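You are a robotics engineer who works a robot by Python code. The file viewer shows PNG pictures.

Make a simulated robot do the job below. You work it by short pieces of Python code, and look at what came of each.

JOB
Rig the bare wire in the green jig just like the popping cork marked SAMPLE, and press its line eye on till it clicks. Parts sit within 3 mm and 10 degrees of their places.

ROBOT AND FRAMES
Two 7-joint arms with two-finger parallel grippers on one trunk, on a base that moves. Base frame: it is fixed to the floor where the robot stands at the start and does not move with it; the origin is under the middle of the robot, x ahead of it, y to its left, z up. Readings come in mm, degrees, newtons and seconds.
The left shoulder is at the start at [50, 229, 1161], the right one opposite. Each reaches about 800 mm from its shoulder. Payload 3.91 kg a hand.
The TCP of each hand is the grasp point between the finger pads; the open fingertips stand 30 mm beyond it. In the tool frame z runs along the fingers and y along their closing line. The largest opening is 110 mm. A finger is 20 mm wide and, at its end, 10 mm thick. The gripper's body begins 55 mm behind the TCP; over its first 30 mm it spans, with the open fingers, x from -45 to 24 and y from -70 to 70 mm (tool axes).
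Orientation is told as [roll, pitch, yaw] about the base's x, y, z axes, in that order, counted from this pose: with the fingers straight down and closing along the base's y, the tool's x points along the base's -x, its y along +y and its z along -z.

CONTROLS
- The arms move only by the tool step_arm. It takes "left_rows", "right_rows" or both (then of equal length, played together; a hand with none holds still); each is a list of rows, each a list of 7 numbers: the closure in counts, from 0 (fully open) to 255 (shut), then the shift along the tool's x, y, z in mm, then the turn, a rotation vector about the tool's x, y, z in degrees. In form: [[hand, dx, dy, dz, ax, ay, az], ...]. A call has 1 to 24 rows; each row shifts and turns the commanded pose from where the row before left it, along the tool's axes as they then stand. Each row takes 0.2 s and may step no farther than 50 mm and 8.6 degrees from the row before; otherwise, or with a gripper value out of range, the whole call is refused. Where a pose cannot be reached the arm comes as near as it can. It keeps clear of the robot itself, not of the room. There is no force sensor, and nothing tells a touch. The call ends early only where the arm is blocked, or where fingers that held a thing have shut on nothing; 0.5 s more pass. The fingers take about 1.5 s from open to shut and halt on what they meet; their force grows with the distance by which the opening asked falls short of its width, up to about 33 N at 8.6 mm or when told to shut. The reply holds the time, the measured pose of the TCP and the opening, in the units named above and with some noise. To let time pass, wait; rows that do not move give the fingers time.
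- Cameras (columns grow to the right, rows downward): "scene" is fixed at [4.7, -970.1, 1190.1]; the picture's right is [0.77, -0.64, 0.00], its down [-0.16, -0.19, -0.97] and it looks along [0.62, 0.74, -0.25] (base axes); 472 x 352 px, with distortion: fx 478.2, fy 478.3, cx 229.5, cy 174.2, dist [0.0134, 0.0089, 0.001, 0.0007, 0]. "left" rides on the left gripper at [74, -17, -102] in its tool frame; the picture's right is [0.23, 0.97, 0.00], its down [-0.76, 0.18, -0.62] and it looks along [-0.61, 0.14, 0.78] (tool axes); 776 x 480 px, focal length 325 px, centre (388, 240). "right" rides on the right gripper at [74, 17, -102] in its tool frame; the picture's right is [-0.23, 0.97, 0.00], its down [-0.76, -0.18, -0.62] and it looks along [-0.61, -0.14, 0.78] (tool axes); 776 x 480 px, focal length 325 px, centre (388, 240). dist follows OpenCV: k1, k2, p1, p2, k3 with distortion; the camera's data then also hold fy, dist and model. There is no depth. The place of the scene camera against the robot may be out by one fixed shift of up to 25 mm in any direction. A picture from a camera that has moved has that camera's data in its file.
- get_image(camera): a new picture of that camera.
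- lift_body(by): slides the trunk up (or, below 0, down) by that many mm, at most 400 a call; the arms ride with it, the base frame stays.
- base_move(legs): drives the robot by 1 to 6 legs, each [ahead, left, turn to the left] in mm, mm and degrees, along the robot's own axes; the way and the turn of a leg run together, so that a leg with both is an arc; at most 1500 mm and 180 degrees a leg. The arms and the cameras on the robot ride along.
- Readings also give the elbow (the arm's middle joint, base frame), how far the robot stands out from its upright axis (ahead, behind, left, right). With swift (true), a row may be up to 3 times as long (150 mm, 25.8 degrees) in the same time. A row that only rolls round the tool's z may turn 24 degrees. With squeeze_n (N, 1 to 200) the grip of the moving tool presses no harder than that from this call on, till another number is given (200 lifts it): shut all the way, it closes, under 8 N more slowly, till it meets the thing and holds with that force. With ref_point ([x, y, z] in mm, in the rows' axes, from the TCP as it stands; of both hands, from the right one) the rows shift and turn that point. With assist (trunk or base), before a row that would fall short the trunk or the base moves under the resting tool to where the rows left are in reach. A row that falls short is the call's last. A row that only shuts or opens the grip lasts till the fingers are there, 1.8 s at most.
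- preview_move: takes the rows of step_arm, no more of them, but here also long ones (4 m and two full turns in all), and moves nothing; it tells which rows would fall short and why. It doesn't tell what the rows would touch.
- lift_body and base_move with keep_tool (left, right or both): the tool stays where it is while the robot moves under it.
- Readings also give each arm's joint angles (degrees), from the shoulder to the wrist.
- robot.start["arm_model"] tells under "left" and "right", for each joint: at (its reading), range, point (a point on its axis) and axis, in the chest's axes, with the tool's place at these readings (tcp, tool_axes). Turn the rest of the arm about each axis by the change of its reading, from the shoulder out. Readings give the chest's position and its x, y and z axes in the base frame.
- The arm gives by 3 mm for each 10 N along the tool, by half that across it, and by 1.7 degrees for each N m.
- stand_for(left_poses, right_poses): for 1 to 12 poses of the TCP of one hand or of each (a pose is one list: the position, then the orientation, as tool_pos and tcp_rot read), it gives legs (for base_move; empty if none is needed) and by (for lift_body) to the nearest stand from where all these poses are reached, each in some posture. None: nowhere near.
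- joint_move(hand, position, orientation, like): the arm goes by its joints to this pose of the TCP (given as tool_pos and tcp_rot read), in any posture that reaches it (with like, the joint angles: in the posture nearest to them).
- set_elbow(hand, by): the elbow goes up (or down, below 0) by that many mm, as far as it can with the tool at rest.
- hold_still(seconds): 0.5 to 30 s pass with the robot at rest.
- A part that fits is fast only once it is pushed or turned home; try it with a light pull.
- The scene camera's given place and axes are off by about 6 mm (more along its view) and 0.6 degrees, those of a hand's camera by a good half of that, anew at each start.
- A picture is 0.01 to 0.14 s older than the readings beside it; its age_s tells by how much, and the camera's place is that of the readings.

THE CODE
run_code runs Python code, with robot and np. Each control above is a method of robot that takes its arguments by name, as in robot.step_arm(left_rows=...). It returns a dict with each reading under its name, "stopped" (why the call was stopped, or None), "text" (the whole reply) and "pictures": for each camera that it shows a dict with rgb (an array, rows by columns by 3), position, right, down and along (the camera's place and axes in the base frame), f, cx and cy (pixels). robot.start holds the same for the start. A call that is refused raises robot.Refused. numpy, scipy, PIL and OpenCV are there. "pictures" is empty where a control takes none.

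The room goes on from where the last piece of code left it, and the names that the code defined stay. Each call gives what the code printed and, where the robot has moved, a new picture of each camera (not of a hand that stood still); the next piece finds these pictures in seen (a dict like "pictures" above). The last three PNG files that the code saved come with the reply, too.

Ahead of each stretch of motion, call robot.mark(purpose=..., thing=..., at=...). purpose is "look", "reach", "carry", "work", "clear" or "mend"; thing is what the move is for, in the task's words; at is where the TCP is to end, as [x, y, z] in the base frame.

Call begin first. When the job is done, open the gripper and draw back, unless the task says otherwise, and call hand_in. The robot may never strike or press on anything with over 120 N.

Request:
begin()

```text
The code runs in /workdir/runs/start0.
t: 0.0
left_tool_pos: [352.5, -0.8, 1208.5]
left_tcp_rot: [-0.1, 0.0, -0.1]
left_width: 110.0
left_joint angles: [112.8, 12.5, -71.5, 93.4, -64.7, 110.4, -90.8]
left_elbow: [329.5, 276.0, 1285.7]
right_tool_pos: [300.4, -339.2, 1164.2]
right_tcp_rot: [0.0, -0.1, 0.1]
right_width: 109.9
right_joint angles: [7.0, 117.2, 19.0, 121.1, 126.9, -96.3, 36.1]
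right_elbow: [51.5, -501.9, 1309.7]
trunk travel left (down, up): [-381.0, 122.0]
robot x, y, heading: [1.1, -2.8, 0.2]
stands out: [405.0, 295.0, 339.0, 576.0]
chest position: [0.4, 0.7, 1160.8]
chest axes: [[1.0, 0.0, 0.0], [0.0, 1.0, 0.0], [0.0, 0.0, 1.0]]
at 0 s; pictures: scene, right, left
```

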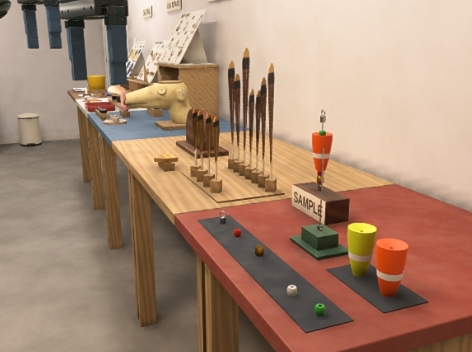

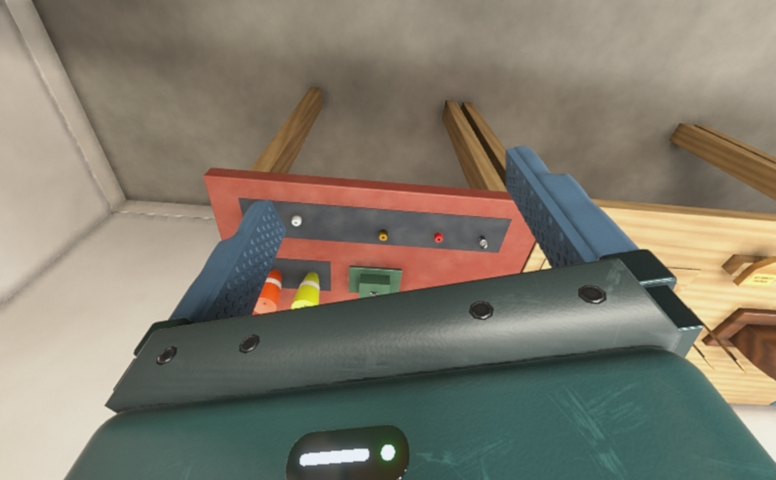

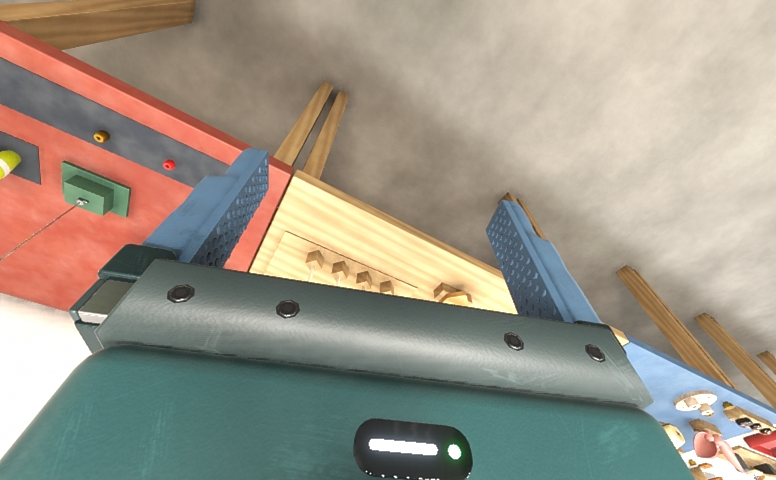

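```python
from PIL import Image
import cv2, json
S=robot.start
print(S.keys())
for k,v in S['pictures'].items():
    print(k,{a:(b if a!='rgb' else b.shape) for a,b in v.items()})
print(S['arm_model'])
def zoom(rgb,box,s,fn):
    im=Image.fromarray(rgb).crop(box)
    im=im.resize((im.width*s,im.height*s),Image.LANCZOS); im.save(fn)
zoom(S['pictures']['scene']['rgb'],(270,95,380,265),7,'a.png')
zoom(S['pictures']['scene']['rgb'],(190,190,440,340),5,'b.png')
zoom(S['pictures']['right']['rgb'],(220,170,540,330),4,'c.png')
```

```text
dict_keys(['stopped', 'text', 't', 'left_tool_pos', 'left_tcp_rot', 'left_width', 'left_joint angles', 'left_elbow', 'right_tool_pos', 'right_tcp_rot', 'right_width', 'right_joint angles', 'right_elbow', 'trunk travel left (down, up)', 'robot x, y, heading', 'stands out', 'chest position', 'chest axes', 'pictures', 'arm_model'])
scene {'position': array([   4.7, -970.1, 1190.1]), 'right': array([ 0.7654, -0.6436,  0.    ]), 'down': array([-0.1623, -0.193 , -0.9677]), 'along': array([ 0.6228,  0.7406, -0.2521]), 'f': 478.2, 'cx': 229.5, 'cy': 174.2, 'fy': 478.3, 'dist': array([0.0134, 0.0089, 0.001 , 0.0007, 0.    ]), 'model': 'radial', 'age_s': 0.131, 'rgb': (352, 472, 3)}
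right {'position': array([ 224.4, -321.6, 1264.6]), 'right': array([2.275e-01, 9.738e-01, 2.000e-04]), 'down': array([ 0.7621, -0.1782,  0.6224]), 'along': array([ 0.6062, -0.1415, -0.7826]), 'f': 325.1, 'cx': 388.0, 'cy': 240.0, 'age_s': 0.134, 'rgb': (480, 776, 3)}
left {'position': array([ 278.6,  -17.1, 1309.7]), 'right': array([-2.264e-01,  9.740e-01, -5.000e-04]), 'down': array([0.7615, 0.1774, 0.6235]), 'along': array([ 0.6073,  0.1407, -0.7819]), 'f': 325.1, 'cx': 388.0, 'cy': 240.0, 'age_s': 0.116, 'rgb': (480, 776, 3)}
{'left': {'at': [112.83, 12.5, -71.51, 93.38, -64.7, 110.37, -90.81], 'range': [[-66.0, 170.0], [-23.0, 147.0], [-147.0, 147.0], [2.0, 144.0], [-164.0, 164.0], [-115.0, 115.0], [-172.0, 172.0]], 'point': [[50.0, 164.6, 0.0], [50.0, 229.0, 0.0], [133.7, 249.1, 35.2], [330.3, 277.6, 124.9], [349.6, 190.8, 166.4], [352.2, -0.3, 237.5], [352.2, -0.4, 182.5]], 'axis': [[0.0, -1.0, 0.0], [-0.388, 0.0, 0.9217], [-0.8998, -0.2164, -0.3788], [0.4312, -0.3096, -0.8475], [-0.013, 0.9371, -0.3489], [0.9999, 0.0137, -0.0005], [0.0005, 0.0009, 1.0]], 'slides': [False, False, False, False, False, False, False], 'tcp': [352.1, -0.5, 47.5], 'tool_axes': [[-1.0, 0.0004, 0.0005], [0.0004, 1.0, -0.0009], [-0.0005, -0.0009, -1.0]]}, 'right': {'at': [6.97, 117.25, 18.97, 121.11, 126.88, -96.25, 36.14], 'range': [[-66.0, 170.0], [-23.0, 147.0], [-147.0, 147.0], [2.0, 144.0], [-164.0, 164.0], [-115.0, 115.0], [-172.0, 172.0]], 'point': [[50.0, -164.6, 0.0], [50.0, -229.0, 0.0], [44.8, -311.7, 42.3], [50.9, -501.6, 148.9], [136.3, -459.0, 171.3], [300.0, -339.3, 193.6], [300.0, -339.3, 138.6]], 'axis': [[0.0, -1.0, 0.0], [-0.9926, 0.0, -0.1213], [-0.0555, -0.889, 0.4545], [-0.4246, 0.433, 0.7951], [0.8024, 0.5867, 0.109], [0.5902, -0.8072, 0.0], [0.0001, 0.0001, -1.0]],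 'slides': [False, False, False, False, False, False, False], 'tcp': [300.0, -339.3, 3.6], 'tool_axes': [[-1.0, -0.0006, -0.0001], [-0.0006, 1.0, 0.0001], [0.0001, 0.0001, -1.0]]}}
at 0 s; pictures: a.png, b.png, c.png
```

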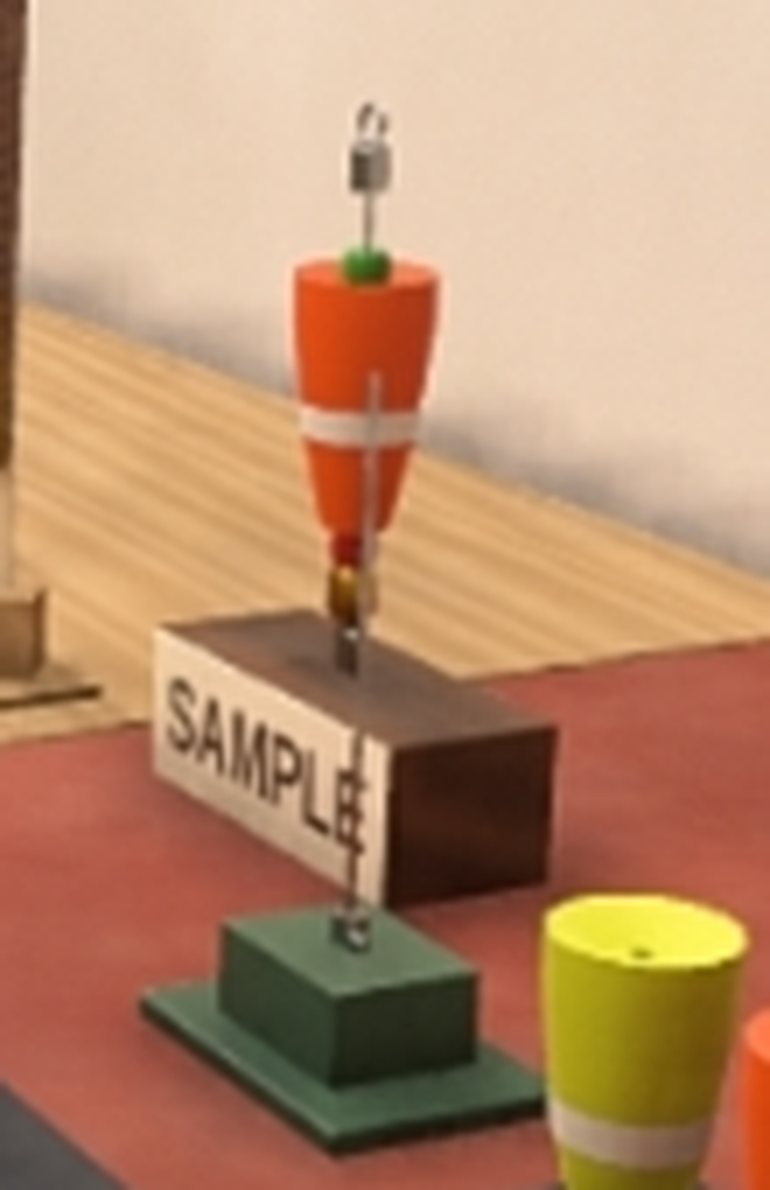

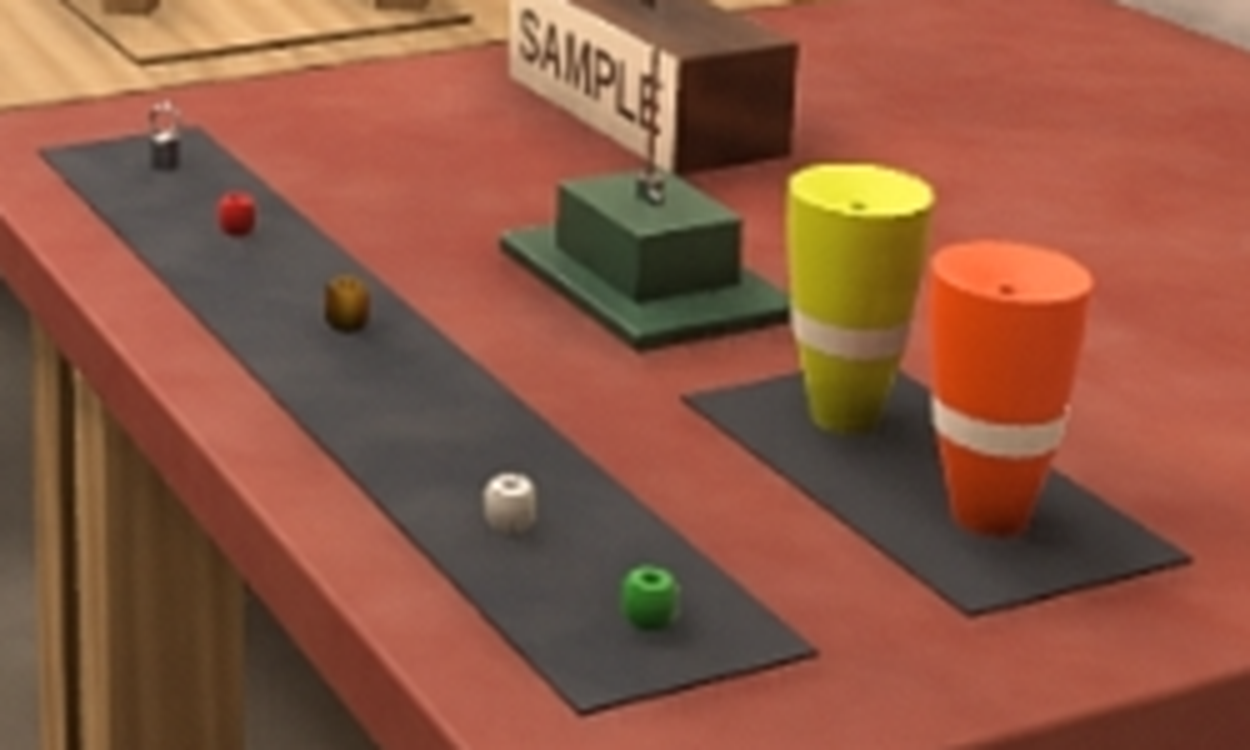

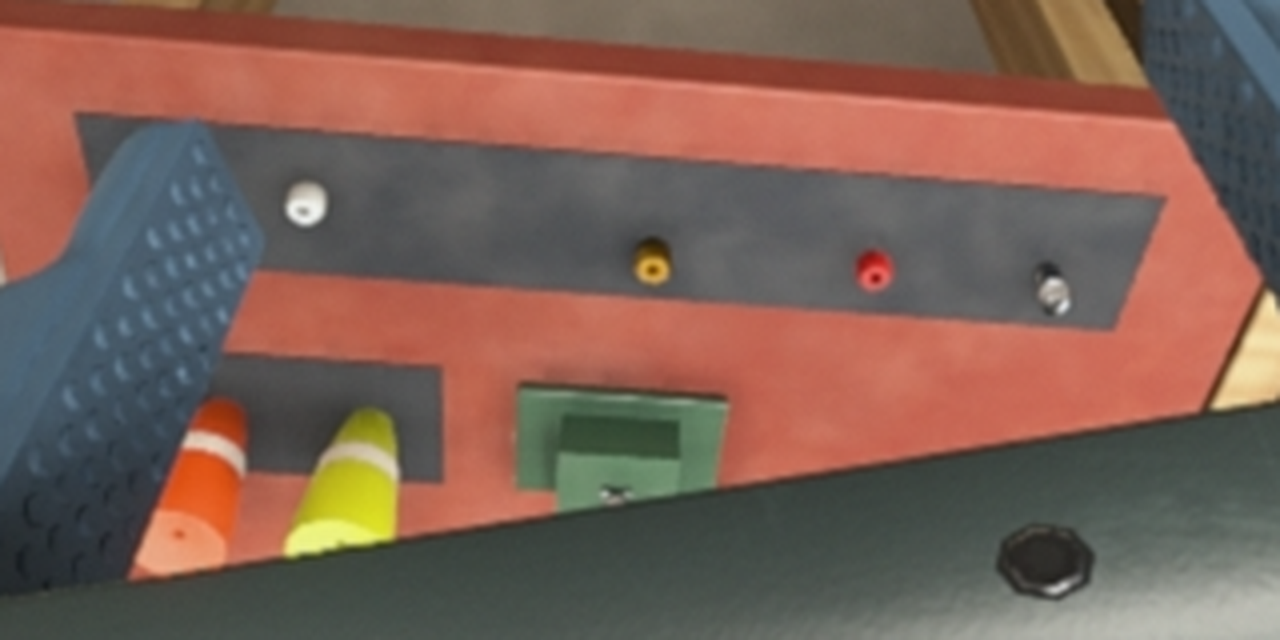

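```python
from scipy.spatial.transform import Rotation as Rot
from scipy.optimize import least_squares
def ray(c,u,v):
    fy=c.get('fy',c['f'])
    if 'dist' in c:
        K=np.array([[c['f'],0,c['cx']],[0,fy,c['cy']],[0,0,1]])
        x,y=cv2.undistortPoints(np.array([[[u,v]]],float),K,np.array(c['dist']))[0,0]
    else:
        x,y=(u-c['cx'])/c['f'],(v-c['cy'])/fy
    d=x*np.array(c['right'])+y*np.array(c['down'])+np.array(c['along'])
    return np.array(c['position'],float),d/np.linalg.norm(d)
def proj(c,P):
    q=np.array(P,float)-c['position']
    x,y,z=q@c['right'],q@c['down'],q@c['along']
    x=x/z;y=y/z
    if 'dist' in c:
        k1,k2,p1,p2,k3=c['dist'];r2=x*x+y*y;k=1+k1*r2+k2*r2*r2
        x,y=x*k+2*p1*x*y+p2*(r2+2*x*x),y*k+p1*(r2+2*y*y)+2*p2*x*y
    return np.stack([c['cx']+c['f']*x,c['cy']+c.get('fy',c['f'])*y],-1)
def tri(obs):
    A=np.zeros((3,3));b=np.zeros(3)
    for c,u,v in obs:
        o,d=ray(c,u,v);M=np.eye(3)-np.outer(d,d);A+=M;b+=M@o
    P=np.linalg.solve(A,b)
    return P,[np.round(proj(c,P)-[u,v],1) for c,u,v in obs]
def onz(c,u,v,z):
    o,d=ray(c,u,v);return o+d*(z-o[2])/d[2]
def avg(cam,n=8):
    L=[robot.get_image(camera=cam) for i in range(n)]
    c=dict(L[-1]['pictures'][cam])
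    c['f32']=np.mean([l['pictures'][cam]['rgb'].astype(np.float32) for l in L],0)
    c['rgb']=np.clip(c['f32']+.5,0,255).astype(np.uint8)
    for k in ['position','right','down','along']:
        c[k]=np.mean([l['pictures'][cam][k] for l in L],0)
    c['L']=[{k:v for k,v in l.items() if k!='pictures'} for l in L]
    return c
sc0=avg('scene',12); r0=avg('right',6); l0=avg('left',6)
print(sc0['L'][0]); print(sc0['L'][-1])
zoom(sc0['rgb'],(295,100,350,205),11,'a.png')
zoom(l0['rgb'],(0,100,220,280),5,'b.png')
zoom(sc0['rgb'],(205,200,275,265),14,'c.png')
```

```text
{'stopped': None, 'text': 'taken', 'taken': ''}
{'stopped': None, 'text': 'taken', 'taken': ''}
at 0 s; pictures: a.png, b.png, c.png
```

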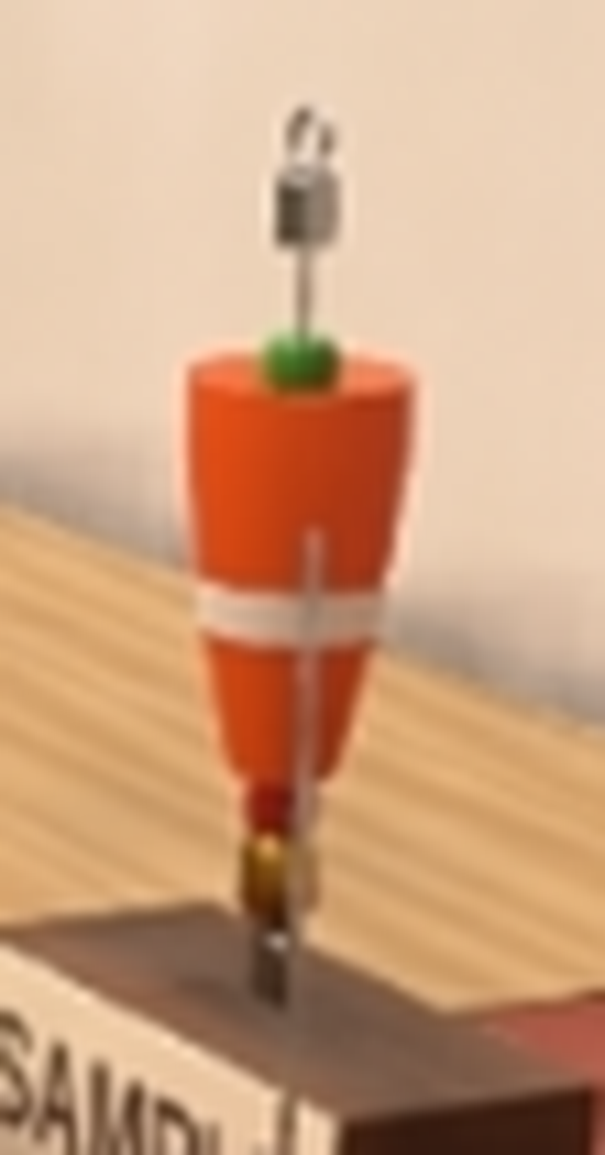

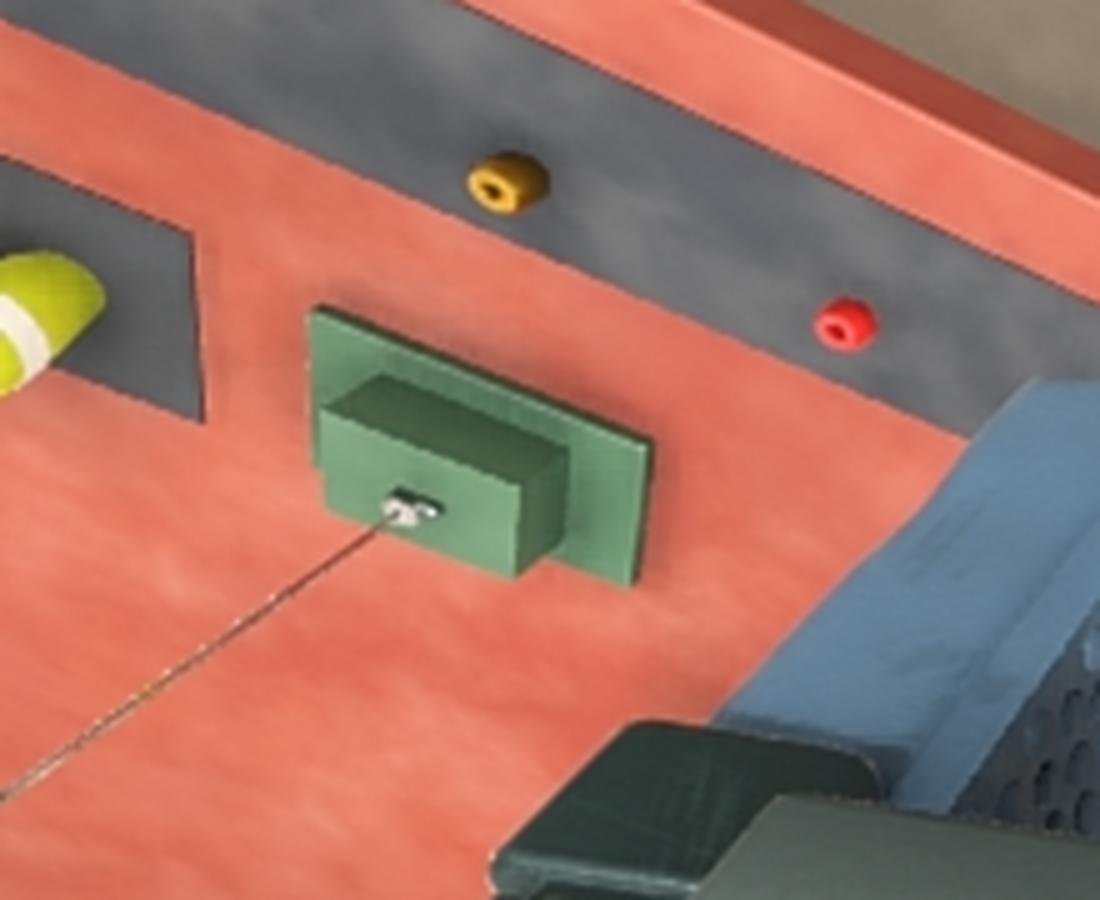

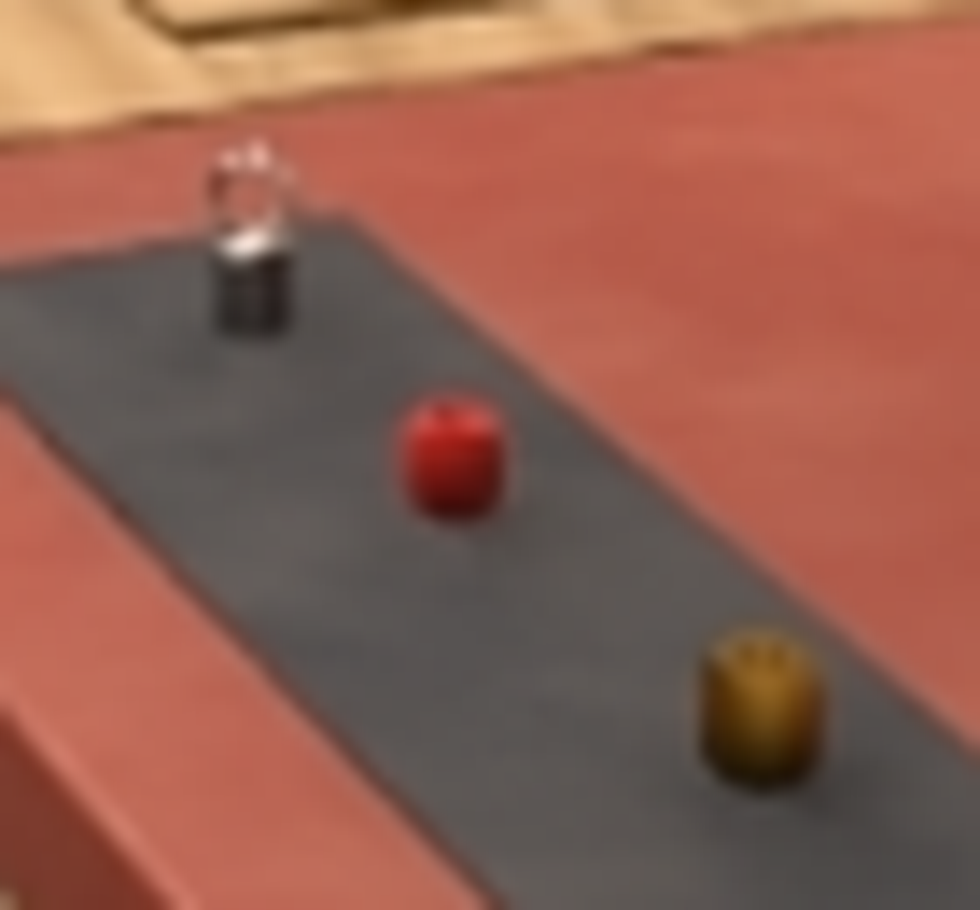

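```python
def Z(box,s): return lambda X,Y:(box[0]+X/s,box[1]+Y/s)
zs=Z((190,190),5); zr=Z((220,170),4); zl=Z((0,100),5); za=Z((270,95),7)
pts={
'brass':[(sc0,*zs(347,303)),(r0,*zr(653,262)),(l0,*zl(508,183))],
'red':[(sc0,*zs(237,214)),(r0,*zr(874,270)),(l0,*zl(846,324))],
'white':[(sc0,*zs(511,502)),(r0,*zr(306,203))],
'eye':[(sc0,*zs(165,153)),(r0,*zr(1050,283))],
'crimp':[(sc0,*zs(651,184)),(r0,*zr(616,500)),(l0,*zl(401,511))],
'jigFR':[(sc0,*zs(638,237)),(r0,*zr(558,452)),(l0,*zl(321,409))],
'jigFL':[(sc0,*zs(559,185)),(r0,*zr(679,459)),(l0,*zl(520,486))],
'plateFR':[(sc0,*zs(640,342)),(r0,*zr(519,388)),(l0,*zl(311,312))],
'plateFL':[(sc0,*zs(500,236)),(r0,*zr(728,402)),(l0,*zl(647,443))],
'mat2FL':[(sc0,*zs(682,398)),(r0,*zr(442,367)),(l0,*zl(192,234))],
'mat1FL':[(sc0,*zs(39,151)),(r0,*zr(1165,198))],
'mat1BL':[(sc0,*zs(198,127)),(r0,*zr(1115,329))],
'mat1FR':[(sc0,*zs(581,713)),(r0,*zr(76,113))],
'orangehole':[(sc0,*zs(1007,289)),(r0,*zr(179,535))],
}
for k,o in pts.items():
    P,e=tri(o); print(k,P.round(1),e, tri(o[1:]) if len(o)==3 else '')
```

```text
brass [ 551.5 -398.9  836.9] [array([-1.3,  3.8]), array([4.2, 2.6]), array([-6.1, -1. ])] (array([ 564.41953206, -409.59945624,  811.89777275]), [array([-0. ,  0.6]), array([ 0.3, -0.6])])
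red [ 577.7 -309.   836.3] [array([-1.2,  3.7]), array([4.4, 2.8]), array([-5.2, -0.6])] (array([ 591.21504078, -315.41214288,  811.85685329]), [array([-0. ,  0.6]), array([ 0.3, -0.6])])
white [ 487.4 -534.5  840.5] [array([-2.7,  2.3]), array([-0.5,  3.3])] 
eye [ 591.  -246.9  845.9] [array([-1.6,  1.3]), array([-0.4,  2.5])] 
crimp [ 661.5 -443.3  866. ] [array([-1.7,  4.7]), array([3.5, 3.4]), array([-6. , -0.2])] (array([ 678.70341337, -455.40879546,  841.93347468]), [array([-0.1,  0.6]), array([ 0.4, -0.7])])
jigFR [ 632.1 -462.2  858.8] [array([-1.8,  4.8]), array([3.9, 3.2]), array([-6.9, -0.4])] (array([ 649.8169869 , -476.64839271,  832.27373635]), [array([-0.1,  0.5]), array([ 0.3, -0.6])])
jigFL [ 649.  -410.1  858.7] [array([-1.7,  4.7]), array([4. , 3.2]), array([-6.3, -0.1])] (array([ 666.84991895, -421.52621443,  832.80295576]), [array([-0. ,  0.5]), array([ 0.3, -0.5])])
plateFR [ 615.6 -478.6  830. ] [array([-1.7,  4.4]), array([3.6, 3.2]), array([-6.1, -0.9])] (array([ 631.56805761, -493.07961647,  803.83990203]), [array([-0.1,  0.8]), array([ 0.5, -0.9])])
plateFL [ 643.4 -385.7  832.3] [array([-1.9,  4.5]), array([3.7, 2.8]), array([-5.7,  0.4])] (array([ 659.34826248, -395.19817215,  806.84417189]), [array([-0. ,  0.2]), array([ 0.1, -0.2])])
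mat2FL [ 598.8 -510.3  825.4] [array([-2. ,  4.8]), array([3.8, 3.1]), array([-7.1, -0.8])] (array([ 615.30660216, -527.77962995,  796.70861982]), [array([-0.1,  0.6]), array([ 0.4, -0.6])])
mat1FL [ 561.6 -199.1  840.7] [array([-1.6,  1.1]), array([-0.5,  2.5])] 
mat1BL [ 630.1 -220.   840. ] [array([-2. ,  1.6]), array([-0.5,  3.2])] 
mat1FR [ 433.1 -609.7  830.1] [array([-3. ,  2.5]), array([-0.4,  3.3])] 
orangehole [ 597.  -624.4  905.9] [array([-2.9,  3.7]), array([-1.1,  4.1])]
at 0 s; pictures: none, as the robot has not moved
```

```python
R0=np.diag([-1.,1,-1])
def Rtool(rpy): return Rot.from_euler('xyz',rpy,degrees=True).as_matrix()@R0
def rpy_of(R): return Rot.from_matrix(R@R0.T).as_euler('xyz',degrees=True)
Rr=Rtool(S['right_tcp_rot']); pr=np.array(S['right_tool_pos'])
c=S['pictures']['right']
print(Rr.T@(c['position']-pr),Rr.T@c['right'],Rr.T@c['down'],Rr.T@c['along'])
print(r0['position'],r0['right'],r0['along'])
for i in range(4):
    g=robot.get_image(camera='right')['pictures']['right']; print(g['position'],g['along'],g['rgb'][100,100])
camT={'position':np.array([74,17,-102.]),'right':Rr.T@c['right'],'down':Rr.T@c['down'],'along':Rr.T@c['along'],'f':325.1,'cx':388,'cy':240}
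def rect(c,img,O,ex,ey,w,h,s):
    X,Y=np.meshgrid((np.arange(int(w*s))+.5)/s,(np.arange(int(h*s))+.5)/s)
    P=np.array(O,float)+X[...,None]*np.array(ex)+Y[...,None]*np.array(ey)
    uv=proj(c,P).astype(np.float32)-.5
    return cv2.remap(img,uv[...,0],uv[...,1],cv2.INTER_CUBIC)
ims=[]
for y in (-55,55):
    im=rect(camT,r0['rgb'],[-25,y,-40],[1,0,0],[0,0,1],50,80,10).copy()
    for x in range(-20,25,10): cv2.line(im,((x+25)*10,0),((x+25)*10,800),(255,255,0),1)
    for z in range(-30,40,10): cv2.line(im,(0,(z+40)*10),(500,(z+40)*10),(255,255,0) if z else (255,0,0),1)
    ims.append(im)
Image.fromarray(np.hstack(ims)).save('a.png')
def adj(c,p):
    d=dict(c);R=Rot.from_rotvec(np.radians(p[3:6])).as_matrix()
    d['position']=c['position']+p[:3]
    for k in('right','down','along'): d[k]=R@c[k]
    return d
names=list(pts)
def res(x):
    cs={id(sc0):adj(sc0,x[:6]),id(r0):adj(r0,x[6:12]),id(l0):adj(l0,x[12:18])}
    P=dict(zip(names,x[18:].reshape(-1,3)))
    r=[x[:3]/14,x[3:6]/.4,x[6:9]/2,x[9:12]/.25,x[12:15]/2,x[15:18]/.25]
    for k in names:
        for c,u,v in pts[k]: r.append((proj(cs[id(c)],P[k])-[u,v])/.4)
    z=lambda k:P[k][2]
    r.append(np.array([z('mat1FL')-z('mat1BL'),z('mat1FL')-z('mat1FR'),z('mat1FL')-z('mat2FL'),z('jigFR')-z('jigFL'),z('plateFR')-z('plateFL'),z('red')-z('white')])/.3)
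    return np.concatenate(r)
x0=np.concatenate([np.zeros(18)]+[tri(pts[k])[0] for k in names])
s=least_squares(res,x0);print(s.cost,s.x[:18].reshape(3,6).round(2))
P0=dict(zip(names,s.x[18:].reshape(-1,3)))
for k in names: print(k,P0[k].round(1))
scA=adj(sc0,s.x[:6])
print('green',onz(scA,*zs(650,597),P0['white'][2]))
def onvert(c,u,v,xy):
    o,d=ray(c,u,v);t=(np.array(xy[:2])-o[:2])@d[:2]/(d[:2]@d[:2]);return o+t*d
print('tip',onvert(scA,*za(375,371),P0['crimp']))
zt=P0['mat1FL'][2]-1
for p in [(385,908),(153,780),(551,882)]: print(onz(scA,*za(*p),zt))
b=onz(scA,*za(385,908),zt);t=onvert(scA,*za(390,748),b);print(t)
sb=onz(scA,*za(347,674),t[2]);print('sample base',sb)
for n,p in dict(crimptop=(350,622),brasstop=(352,565),redtop=(354,532),corktop=(367,272),greentop=(367,248),eyebot=(369,192),eyetop=(371,142),ringtop=(372,102)).items(): print(n,onvert(scA,*za(*p),sb).round(1))
```

```text
[  75.79381979   17.73261815 -100.53243822] [-2.29199254e-01  9.73401455e-01  2.00028265e-04] [-0.76287295 -0.17952984 -0.62106948] [-0.6045853  -0.1425578   0.78365639]
[ 224.4 -321.6 1264.6] [2.275e-01 9.738e-01 2.000e-04] [ 0.6062 -0.1415 -0.7826]
[ 224.4 -321.6 1264.6] [ 0.6062 -0.1415 -0.7826] [147 137 118]
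[ 224.4 -321.6 1264.6] [ 0.6062 -0.1415 -0.7826] [141 132 112]
[ 224.4 -321.6 1264.6] [ 0.6062 -0.1415 -0.7826] [132 122 104]
[ 224.4 -321.6 1264.6] [ 0.6062 -0.1415 -0.7826] [147 136 116]
9.64939289383095 [[ 1.190e+00 -5.380e+00 -1.425e+01 -2.600e-01  3.500e-01 -1.500e-01]
 [ 9.800e-01  3.400e-01 -3.500e-01 -1.000e-02 -1.100e-01  2.200e-01]
 [-1.000e+00 -2.300e-01  6.400e-01 -1.400e-01  5.000e-02 -2.500e-01]]
brass [ 557.2 -405.6  822.4]
red [ 584.7 -313.9  820.7]
white [ 496.4 -539.8  820.7]
eye [ 610.1 -239.2  819. ]
crimp [ 668.4 -450.2  852.8]
jigFR [ 638.7 -469.5  845.1]
jigFL [ 656.1 -416.3  845. ]
plateFR [ 621.3 -486.2  816.9]
plateFL [ 651.  -391.9  817.1]
mat2FL [ 604.3 -518.4  812. ]
mat1FL [ 580.8 -188.3  812. ]
mat1BL [ 651.5 -210.3  812. ]
mat1FR [ 439.5 -617.1  812. ]
orangehole [ 608.3 -630.5  888.6]
green [ 486.45041253 -601.18950317  820.73267733]
tip [ 667.86471025 -449.47673052 1000.97181538]
[ 770.71020562 -381.56621301  810.97377598]
[ 805.63726561 -255.34614734  810.97377598]
[ 827.08499327 -400.36557836  810.97377598]
[ 770.11085782 -380.79600316  861.56499392]
sample base [ 819.09682596 -324.16968988  861.56499392]
crimptop [ 819.2 -324.3  878.8]
brasstop [ 819.  -324.1  897.6]
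redtop [ 819.1 -324.2  908.4]
corktop [ 819.2 -324.2  991.4]
greentop [ 818.9 -324.   998.9]
eyebot [ 818.8 -323.8 1016.3]
eyetop [ 818.7 -323.7 1031.7]
ringtop [ 818.5 -323.4 1043.9]
at 0 s; pictures: a.png
```

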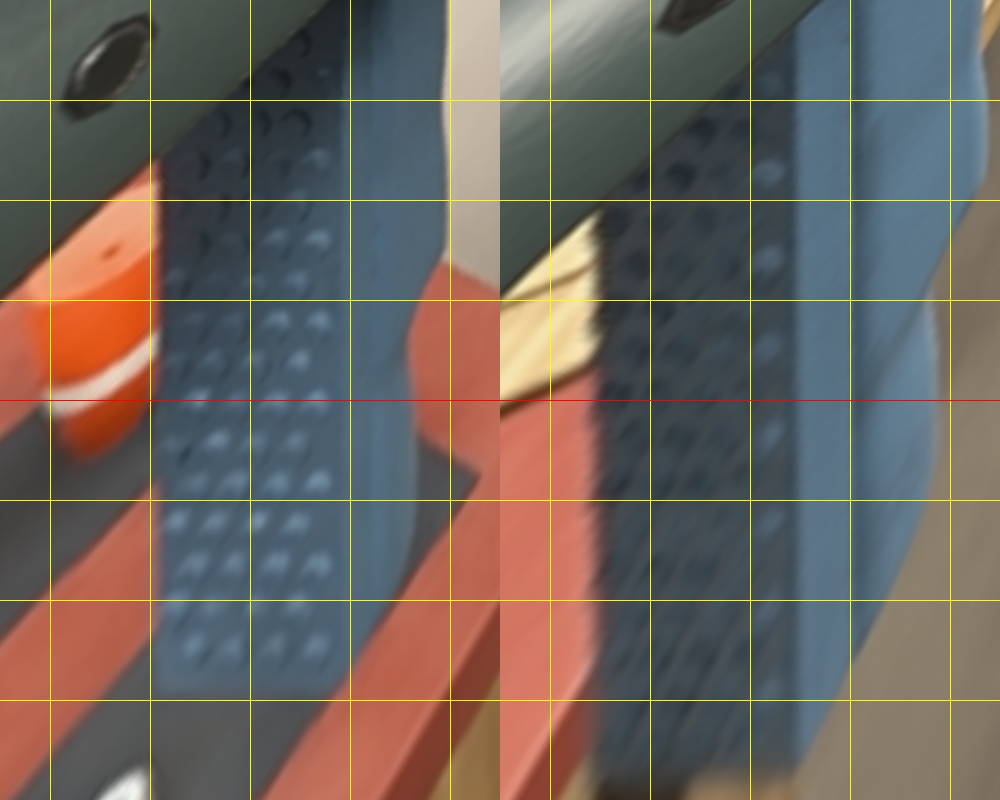

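```python
r0=avg('right',16)
def zoomg(rgb,box,s,fn,gam=1.0,marks=(),lines=()):
    a=np.asarray(rgb,np.float32)[box[1]:box[3],box[0]:box[2]]
    a=255*(np.clip(a,0,255)/255)**gam
    a=cv2.resize(a,None,fx=s,fy=s,interpolation=cv2.INTER_CUBIC)
    a=np.ascontiguousarray(np.clip(a,0,255).astype(np.uint8))
    T=lambda p:(int(round(((p[0]-box[0])*s-.5)*16)),int(round(((p[1]-box[1])*s-.5)*16)))
    for m in marks: cv2.circle(a,T(m),40,(0,255,255),1,cv2.LINE_AA,4)
    for L in lines:
        for p,q in zip(L[:-1],L[1:]): cv2.line(a,T(p),T(q),(0,255,255),1,cv2.LINE_AA,4)
    if fn: Image.fromarray(a).save(fn)
    return a
zoomg(r0['f32'],(160,190,300,330),8,'a.png',.7)
zoomg(r0['f32'],(490,135,630,275),8,'b.png',.7)
```

```text
at 0 s; pictures: a.png, b.png
```

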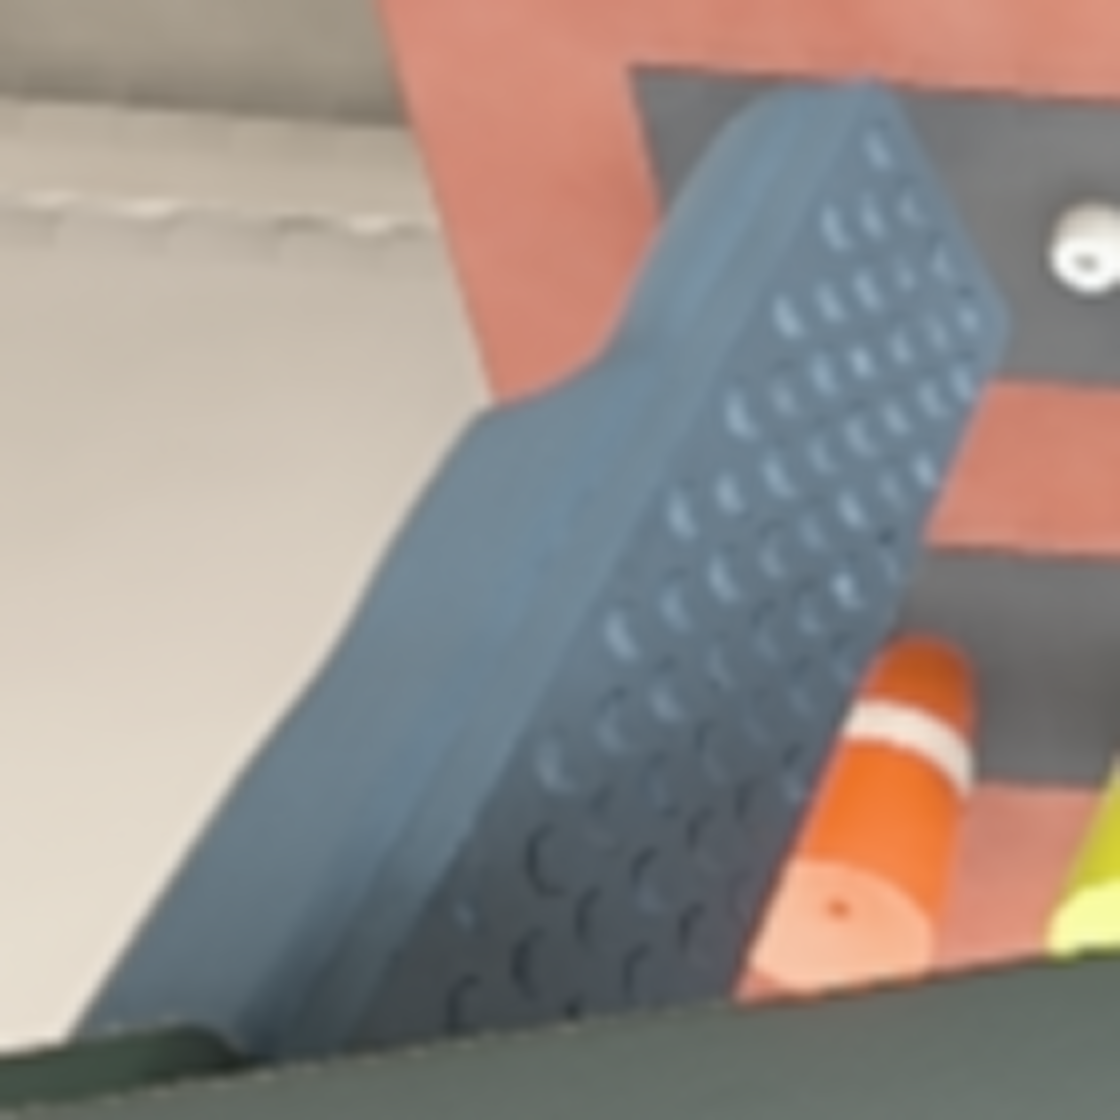

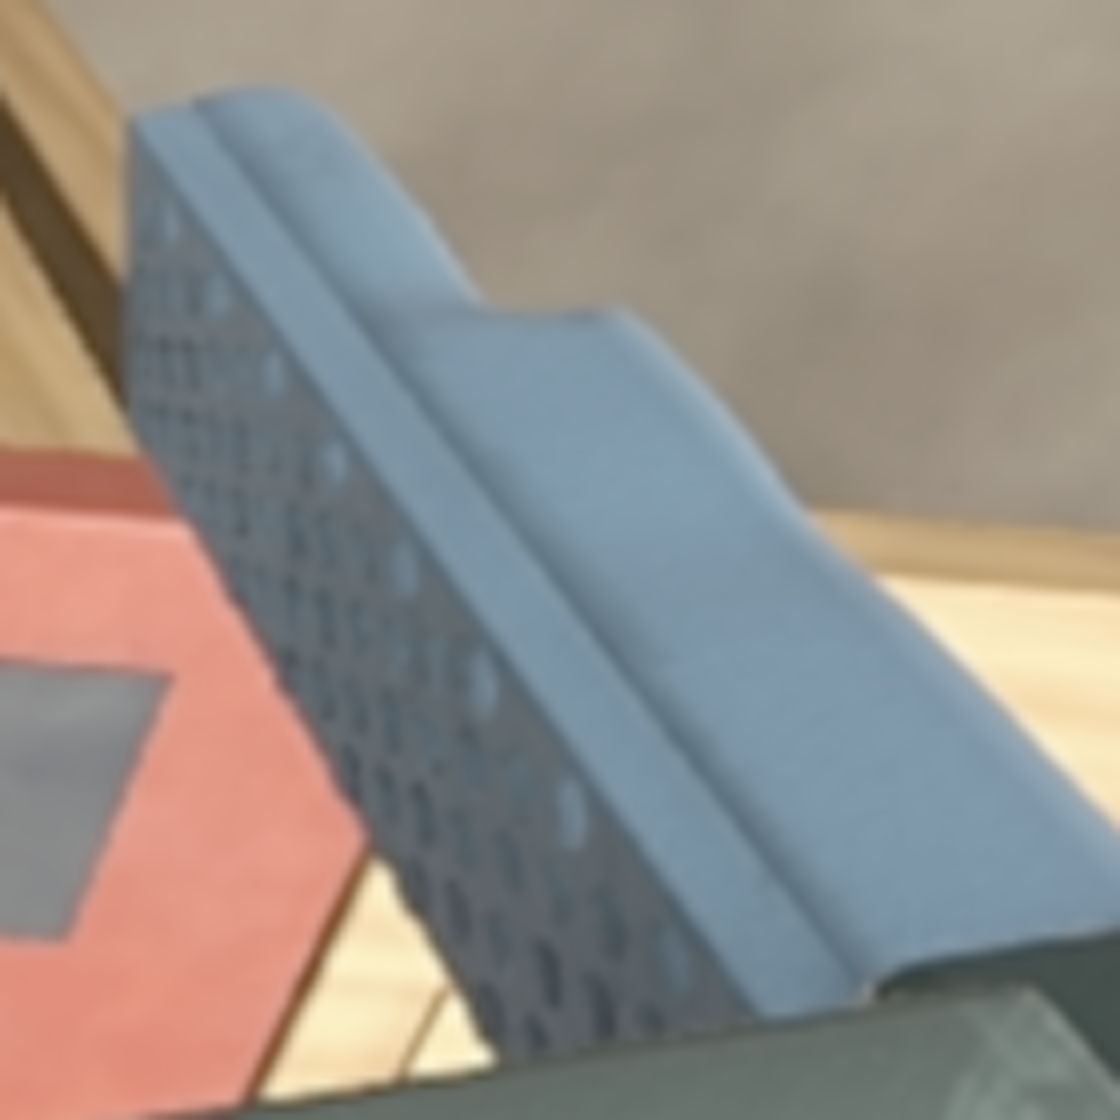

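```python
z1=Z((160,190),8); z2=Z((490,135),8)
corn=[(z1(884,84),(1,-1)),(z1(1012,322),(-1,-1)),(z2(130,122),(1,1)),(z2(124,412),(-1,1))]
edge=[(z1(735,998),(-1,-1)),(z1(500,775),(1,-1)),(z2(500,1060),(-1,1)),(z2(762,1015),(1,1)),(z2(430,545),(1,1))]
camN=dict(camT)
camN['along']=np.array([-0.6055,-0.1420,0.7830]);camN['along']/=np.linalg.norm(camN['along'])
camN['right']=np.cross([0,0,-1],camN['along']);camN['right']/=np.linalg.norm(camN['right']);camN['down']=np.cross(camN['along'],camN['right'])
print(camN)
def dline(p,a,b):
    t=(b-a)/np.linalg.norm(b-a);q=np.array(p)-a;return t[0]*q[...,1]-t[1]*q[...,0]
def resf(x):
    c=adj(camN,x[:6]);w=x[6];r=[x[3:6]/.3,[(w-10)/1]]
    for p,(a,b) in corn: r.append((proj(c,[a*w,b*55,30])-p)/.5)
    for p,(a,b) in edge: r.append([dline(p,proj(c,[a*w,b*55,30]),proj(c,[a*w,b*55,-30]))/.5])
    return np.concatenate(r)
s=least_squares(resf,[0,0,0,0,0,0,10]);print(s.x.round(2),s.fun.round(1),np.sqrt(np.diag(np.linalg.inv(s.jac.T@s.jac))).round(2))
camC=adj(camN,s.x[:6]);print(camC['position'])
def Rg(yaw,tilt): return Rot.from_euler('z',yaw,degrees=True).as_matrix()@Rot.from_euler('y',-tilt,degrees=True).as_matrix()@R0
T=dict(brass=[557,-406,822],red=[585,-314,821],green=[486,-601,821],eye=[610,-239,819],cork=[608,-630,880],tip=[668,-450,1015],corkup=[668,-450,1085],low=[668,-450,865])
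for tilt in (0,20,35,40):
    R=Rg(-17,tilt)
    poses=[list(np.array(p)-R@[0,0,24])+list(rpy_of(R)) for p in T.values()]
    print(tilt,R[:,2].round(2),robot.stand_for(right_poses=poses)['text'])
```

```text
{'position': array([  74.,   17., -102.]), 'right': array([-0.2283223,  0.9735856,  0.       ]), 'down': array([-0.76236203, -0.1787868 , -0.62196416]), 'along': array([-0.60553535, -0.14200829,  0.78304571]), 'f': 325.1, 'cx': 388, 'cy': 240}
[ 1.59  1.47 -2.06 -0.04  0.2   0.    9.27] [-0.1  0.7  0.  -0.7 -0.5 -0.9 -0.2  0.2 -1.  -0.8  1.3  0.9 -0.5  0.9
  0.7 -0.3 -0.5] [0.35 0.43 0.44 0.12 0.18 0.15 0.1 ]
[  75.58982884   18.47017714 -104.05507869]
0 [ 0.  0. -1.] legs: [[150.0, -150.0, 0.0]]
by: 0.0
20 [ 0.33 -0.1  -0.94] legs: [[150.0, -75.0, 0.0]]
by: 0.0
35 [ 0.55 -0.17 -0.82] legs: [[75.0, -75.0, 0.0]]
by: 0.0
40 [ 0.61 -0.19 -0.77] legs: [[75.0, -75.0, 0.0]]
by: 0.0
at 0 s; pictures: scene
```

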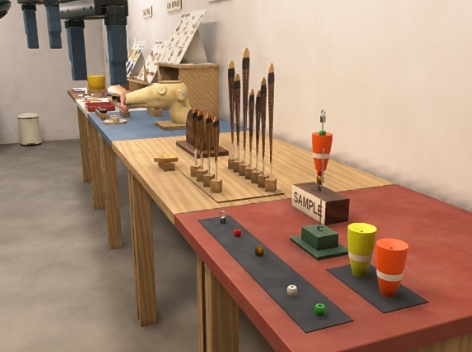

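```python
from scipy.spatial.transform import Slerp
from scipy.interpolate import CubicSpline
AM=S['arm_model']['right']
def fk(q):
    R=np.eye(3);t=np.zeros(3);pp=[]
    for i in range(7):
        a=np.array(AM['axis'][i]);p=np.array(AM['point'][i]);pp.append(R@p+t)
        Ri=Rot.from_rotvec(a/np.linalg.norm(a)*np.radians(q[i]-AM['at'][i])).as_matrix()
        t=R@(p-Ri@p)+t;R=R@Ri
    return R@np.array(AM['tcp'])+t,R@np.array(AM['tool_axes']).T,pp
lo,hi=np.array(AM['range']).T
def ik(p,R,q0):
    def f(q):
        a,B,_=fk(q);return np.r_[a-p,Rot.from_matrix(B@R.T).as_rotvec()*300,(q-q0)*.01,(q-(lo+hi)/2)/(hi-lo)*1.5]
    s=least_squares(f,np.clip(q0,lo+1,hi-1),bounds=(lo,hi));return s.x,np.linalg.norm(s.fun[:6])
for sh in ([75,-75],[110,-110],[130,-150]):
    print(sh);q=np.array(AM['at'])
    for k in ['brass','tip','low','red','tip','cork','corkup','green','eye']:
        R=Rg(-17,40);p=np.array(T[k])-R@[6,0,26]-[sh[0],sh[1],1161]
        q,e=ik(p,R,q);print('  ',k,q.round(0),round(e,1),(fk(q)[2][3]+[sh[0],sh[1],1161]).round(0))
def cnt(w): return float(np.clip(255*(1-w/110),0,255))
def rows_from(poses,p0,Rs,grips):
    rows=[];p=np.array(p0,float);R=Rs
    for (p1,R1),g in zip(poses,grips):
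        rows.append([float(g)]+list(map(float,R.T@(p1-p)))+list(map(float,Rot.from_matrix(R.T@R1).as_rotvec(degrees=True))));p,R=p1,R1
    return rows
def bez(P,t):
    P=[np.array(p,float) for p in P]
    while len(P)>1: P=[a*(1-t)+b*t for a,b in zip(P[:-1],P[1:])]
    return P[0]
def path(p0,Ra,ctrl,Rb,n):
    sl=Slerp([0,1],Rot.from_matrix([Ra,Rb]));out=[]
    for i in range(1,n+1):
        t=.5-.5*np.cos(np.pi*i/n);out.append((bez([p0]+list(ctrl),t),sl(min(t,1)).as_matrix()))
    return out
R=Rg(-17,40)
tg=np.array(T['brass'])-R@[6,0,26]+[-50,15,150]-[110,-110,0]
rows=rows_from(path(pr,Rr,[tg],R,10),pr,Rr,[0]*10)
print(robot.preview_move(right_rows=rows)['text'])
print('yellow',onz(scA,*zs(858,206),888.6))
```

```text
[75, -75]
   brass [ 13.  52. -30. 117.  18. -74.  59.] 0.0 [ 186. -543.  973.]
   tip [ 51.  47. -29.  98.  37. -91.  39.] 0.0 [ 304. -526. 1037.]
   low [ 35.  47. -34.  94.  29. -71.  45.] 0.0 [ 264. -523.  991.]
   red [ 26.  38. -43. 112.  10. -84.  63.] 0.0 [ 247. -485.  940.]
   tip [ 51.  48. -30.  98.  38. -91.  39.] 0.0 [ 303. -528. 1040.]
   cork [ 20.  71. -23.  87.  55. -51.  28.] 0.0 [ 180. -595. 1067.]
   corkup [ 64.  49. -35.  96.  44. -96.  39.] 0.0 [ 323. -531. 1085.]
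   green [ 35.  95. -72. 109.  30. -28.  75.] 0.0 [ 124. -614. 1173.]
   eye [ 49.  34. -71. 103.  17. -85.  81.] 0.0 [ 332. -460.  990.]
[110, -110]
   brass [-66. 142.  18. 125.  21. -56. 139.] 0.0 [ 394. -525. 1244.]
   tip [-41. 132.  29. 109.  70. -47.  82.] 0.0 [ 314. -563. 1312.]
   low [-66. 134.  31. 104.  42. -42. 105.] 0.0 [ 370. -556. 1236.]
   red [-66. 147.  30. 123.  35. -56. 132.] 42.9 [ 410. -499. 1253.]
   tip [-42. 131.  30. 109.  69. -49.  81.] 0.0 [ 313. -566. 1307.]
   cork [-42. 104.  12. 100.  52. -30.  65.] 0.0 [ 228. -639. 1207.]
   corkup [-33. 132.  31. 106.  82. -53.  71.] 0.0 [ 292. -562. 1332.]
   green [-51.  65.  28. 119.  34. -45.  48.] 0.0 [  74. -623. 1070.]
   eye [ 17.   8. -34. 108. -15. -92.  48.] 0.0 [ 264. -370.  870.]
[130, -150]
   brass [ 12.  47. -38. 128.   7. -86.  68.] 0.0 [ 240. -596.  947.]
   tip [  48.   45.  -31.  115.   34. -102.   51.] 0.0 [ 361. -590. 1022.]
   low [ 31.  46. -38. 110.  22. -81.  57.] 0.0 [ 309. -595.  978.]
   red [ 25.  31. -52. 120.   1. -96.  70.] 0.0 [ 305. -524.  916.]
   tip [  48.   45.  -32.  115.   35. -102.   51.] 0.0 [ 361. -591. 1024.]
   cork [ 25.  86. -44. 110.  45. -47.  58.] 0.0 [ 208. -687. 1135.]
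   corkup [  70.   52.  -47.  112.   50. -102.   58.] 0.0 [ 375. -614. 1106.]
   green [ 40.  99. -85. 127.  11. -40.  94.] 0.0 [ 164. -688. 1182.]
   eye [ 50.  25. -78. 108.  13. -97.  91.] 0.0 [ 404. -490.  976.]
right hand would fall short: row 8, 9 (row 8: joint 4 at its end (1 is at the shoulder); short by 22.0 mm and 5.0 degrees; the last pose is in reach with the trunk moved by 50.0 mm; with assist the robot looks for a place from which the rows are in reach)
yellow [ 629.84840774 -564.03679041  888.6       ]
at 0 s; pictures: scene
```

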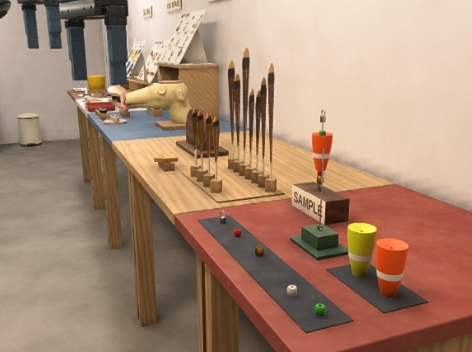

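```python
for sh in ([0,0],[40,-40]):
    print(sh);q=np.array([13.,52,-30,117,18,-74,59])
    for k in ['brass','tip','low','red','cork','corkup','green','eye']:
        R=Rg(-17,40);p=np.array(T[k])-R@[6,0,26]-[sh[0],sh[1],1161]
        q,e=ik(p,R,q);print('  ',k,q.round(0),round(e,1),(fk(q)[2][3]+[sh[0],sh[1],1161]).round(0))
R=Rg(-17,40)
def tcp(k,d=(0,0,0),R=R): return np.array(T[k],float)-R@[6,0,26]+d
for k in T:
    ps=path(pr,Rr,[tcp('brass',(-20,5,150))],R,10)+[(tcp(k),R)]
    print(k,robot.preview_move(right_rows=rows_from(ps,pr,Rr,[0]*11))['text'])
for yaw in (-45,-30,0,15):
    R2=Rg(yaw,40)
    ps=path(pr,Rr,[tcp('brass',(-20,5,150))],R,10)+[(tcp('cork',R=R2),R2)]
    print(yaw,robot.preview_move(right_rows=rows_from(ps,pr,Rr,[0]*11))['text'],ik(tcp('cork',R=R2)-[0,0,1161],R2,np.array([20.,71,-23,87,55,-51,28])))
```

```text
[0, 0]
   brass [ 24.  52. -30.  96.  29. -63.  46.] 0.0 [ 146. -468.  987.]
   tip [ 62.  43. -31.  70.  38. -79.  23.] 0.0 [ 265. -432. 1064.]
   low [ 47.  40. -32.  64.  34. -60.  25.] 0.0 [ 240. -422. 1009.]
   red [ 31.  39. -36.  95.  19. -72.  50.] 0.0 [ 193. -415.  957.]
   cork [ 46.  51. -18.  48.  51. -56.  -6.] 0.0 [ 207. -466. 1035.]
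   corkup [ 70.  40. -28.  67.  36. -87.  19.] 0.0 [ 285. -421. 1095.]
   green [ 23.  82. -47.  83.  64. -29.  30.] 0.0 [  85. -534. 1114.]
   eye [ 45.  34. -54.  88.  19. -74.  62.] 0.0 [ 246. -387.  979.]
[40, -40]
   brass [ 18.  54. -30. 108.  23. -68.  54.] 0.0 [ 166. -513.  984.]
   tip [ 55.  46. -30.  86.  38. -85.  32.] 0.0 [ 282. -486. 1049.]
   low [ 40.  45. -34.  82.  32. -66.  37.] 0.0 [ 249. -480.  999.]
   red [ 28.  40. -40. 105.  15. -78.  58.] 0.0 [ 221. -457.  951.]
   cork [ 30.  61. -19.  72.  54. -55.  12.] 0.0 [ 184. -537. 1035.]
   corkup [ 66.  45. -31.  84.  41. -93.  30.] 0.0 [ 303. -482. 1084.]
   green [ 29.  91. -62.  98.  46. -26.  57.] 0.0 [ 105. -579. 1153.]
   eye [ 47.  35. -64.  97.  18. -79.  74.] 0.0 [ 290. -432.  988.]
brass every row is in reach
red right hand would fall short: row 11 (row 11: joint 1, 2 at its end (1 is at the shoulder); short by 24.0 mm and 0.0 degrees; another posture of the arm reaches the last pose; with assist the robot looks for a place from which the rows are in reach)
green every row is in reach
eye right hand would fall short: row 11 (row 11: joint 1, 2 at its end (1 is at the shoulder); short by 73.0 mm and 0.0 degrees; another posture of the arm reaches the last pose; with assist the robot looks for a place from which the rows are in reach)
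cork right hand would fall short: row 11 (row 11: joint 1 at its end (1 is at the shoulder); short by 26.0 mm and 0.0 degrees; another posture of the arm reaches the last pose; with assist the robot looks for a place from which the rows are in reach)
tip every row is in reach
corkup every row is in reach
low right hand would fall short: row 11 (row 11: joint 1, 2 at its end (1 is at the shoulder); short by 22.0 mm and 0.0 degrees; another posture of the arm reaches the last pose; with assist the robot looks for a place from which the rows are in reach)
-45 right hand would fall short: row 11 (row 11: joint 1 at its end (1 is at the shoulder); short by 21.0 mm and 2.0 degrees; another posture of the arm reaches the last pose; with assist the robot looks for a place from which the rows are in reach) (array([ 50.04344994,  48.8322855 , -29.46713006,  51.77818259,
        29.78637993, -61.25385235,  37.98188905]), np.float64(0.004471990251235967))
-30 right hand would fall short: row 11 (row 11: joint 1 at its end (1 is at the shoulder); short by 17.0 mm and 1.0 degrees; another posture of the arm reaches the last pose; with assist the robot looks for a place from which the rows are in reach) (array([ 47.3505244 ,  52.52306582, -27.84471981,  52.44253964,
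        43.48802747, -55.26761975,  18.3007471 ]), np.float64(0.004678837025184304))
0 right hand would fall short: row 11 (row 11: joint 1, 5 at its end (1 is at the shoulder); short by 42.0 mm and 3.0 degrees; another posture of the arm reaches the last pose; with assist the robot looks for a place from which the rows are in reach) (array([ 52.99032327,  50.22878131, -18.41064986,  34.82182786,
        66.68839132, -58.32613379, -37.2900326 ]), np.float64(0.015397249679815128))
15 right hand would fall short: row 11 (row 11: joint 1, 5 at its end (1 is at the shoulder); short by 63.0 mm and 7.0 degrees; the last pose is in reach with the trunk moved by -100.0 mm; with assist the robot looks for a place from which the rows are in reach) (array([ 70.17368194,  45.35453073, -12.02527295,   7.58093761,
        63.09370526, -64.08178044, -69.50085448]), np.float64(8.602630872950288))
at 0 s; pictures: scene
```

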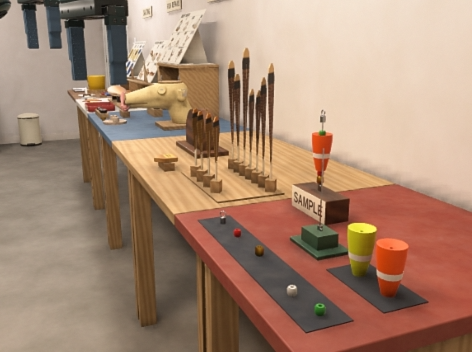

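```python
YAW=-20;RW=Rg(YAW,40)
FW=np.array([np.cos(np.radians(YAW)),np.sin(np.radians(YAW)),0]);LF=np.array([-FW[1],FW[0],0]);UP=np.array([0,0,1.])
p1=np.array(T['brass'])-RW@[6,0,26]-115*FW+205*UP
q1,e=ik(p1-[0,0,1161],RW,np.array([24.,62,-20,110,49,-80,46]));print(p1,q1.round(0),e)
q0=np.array(AM['at'])
for t in np.linspace(0,1,9):
    a,B,pp=fk(q0+(q1-q0)*t);print((a+[0,0,1161]).round(0),B[:,2].round(2),(pp[3]+[0,0,1161]).round(0))
print(robot.preview_move(right_rows=rows_from(path(pr,Rr,[p1],RW,10),pr,Rr,[0]*10)))
```

```text
[ 437.54983436 -362.52369523 1050.77388118] [ 34.  70. -19. 131.  51. -96.  60.] 0.003150555680054989
[ 300. -339. 1165.] [ 0.  0. -1.] [  51. -502. 1310.]
[ 312. -365. 1145.] [ 0.07 -0.04 -1.  ] [  48. -516. 1280.]
[ 325. -385. 1124.] [ 0.14 -0.07 -0.99] [  49. -527. 1249.]
[ 340. -399. 1104.] [ 0.21 -0.11 -0.97] [  53. -534. 1217.]
[ 357. -405. 1086.] [ 0.28 -0.14 -0.95] [  62. -538. 1186.]
[ 376. -405. 1070.] [ 0.35 -0.17 -0.92] [  74. -539. 1156.]
[ 396. -397. 1058.] [ 0.43 -0.19 -0.88] [  89. -535. 1128.]
[ 417. -383. 1051.] [ 0.52 -0.21 -0.83] [ 108. -528. 1102.]
[ 438. -363. 1051.] [ 0.6  -0.22 -0.77] [ 129. -518. 1079.]
{'stopped': None, 'text': 'every row is in reach', 'every row is in reach': '', 'pictures': {}}
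at 0 s; pictures: scene
```

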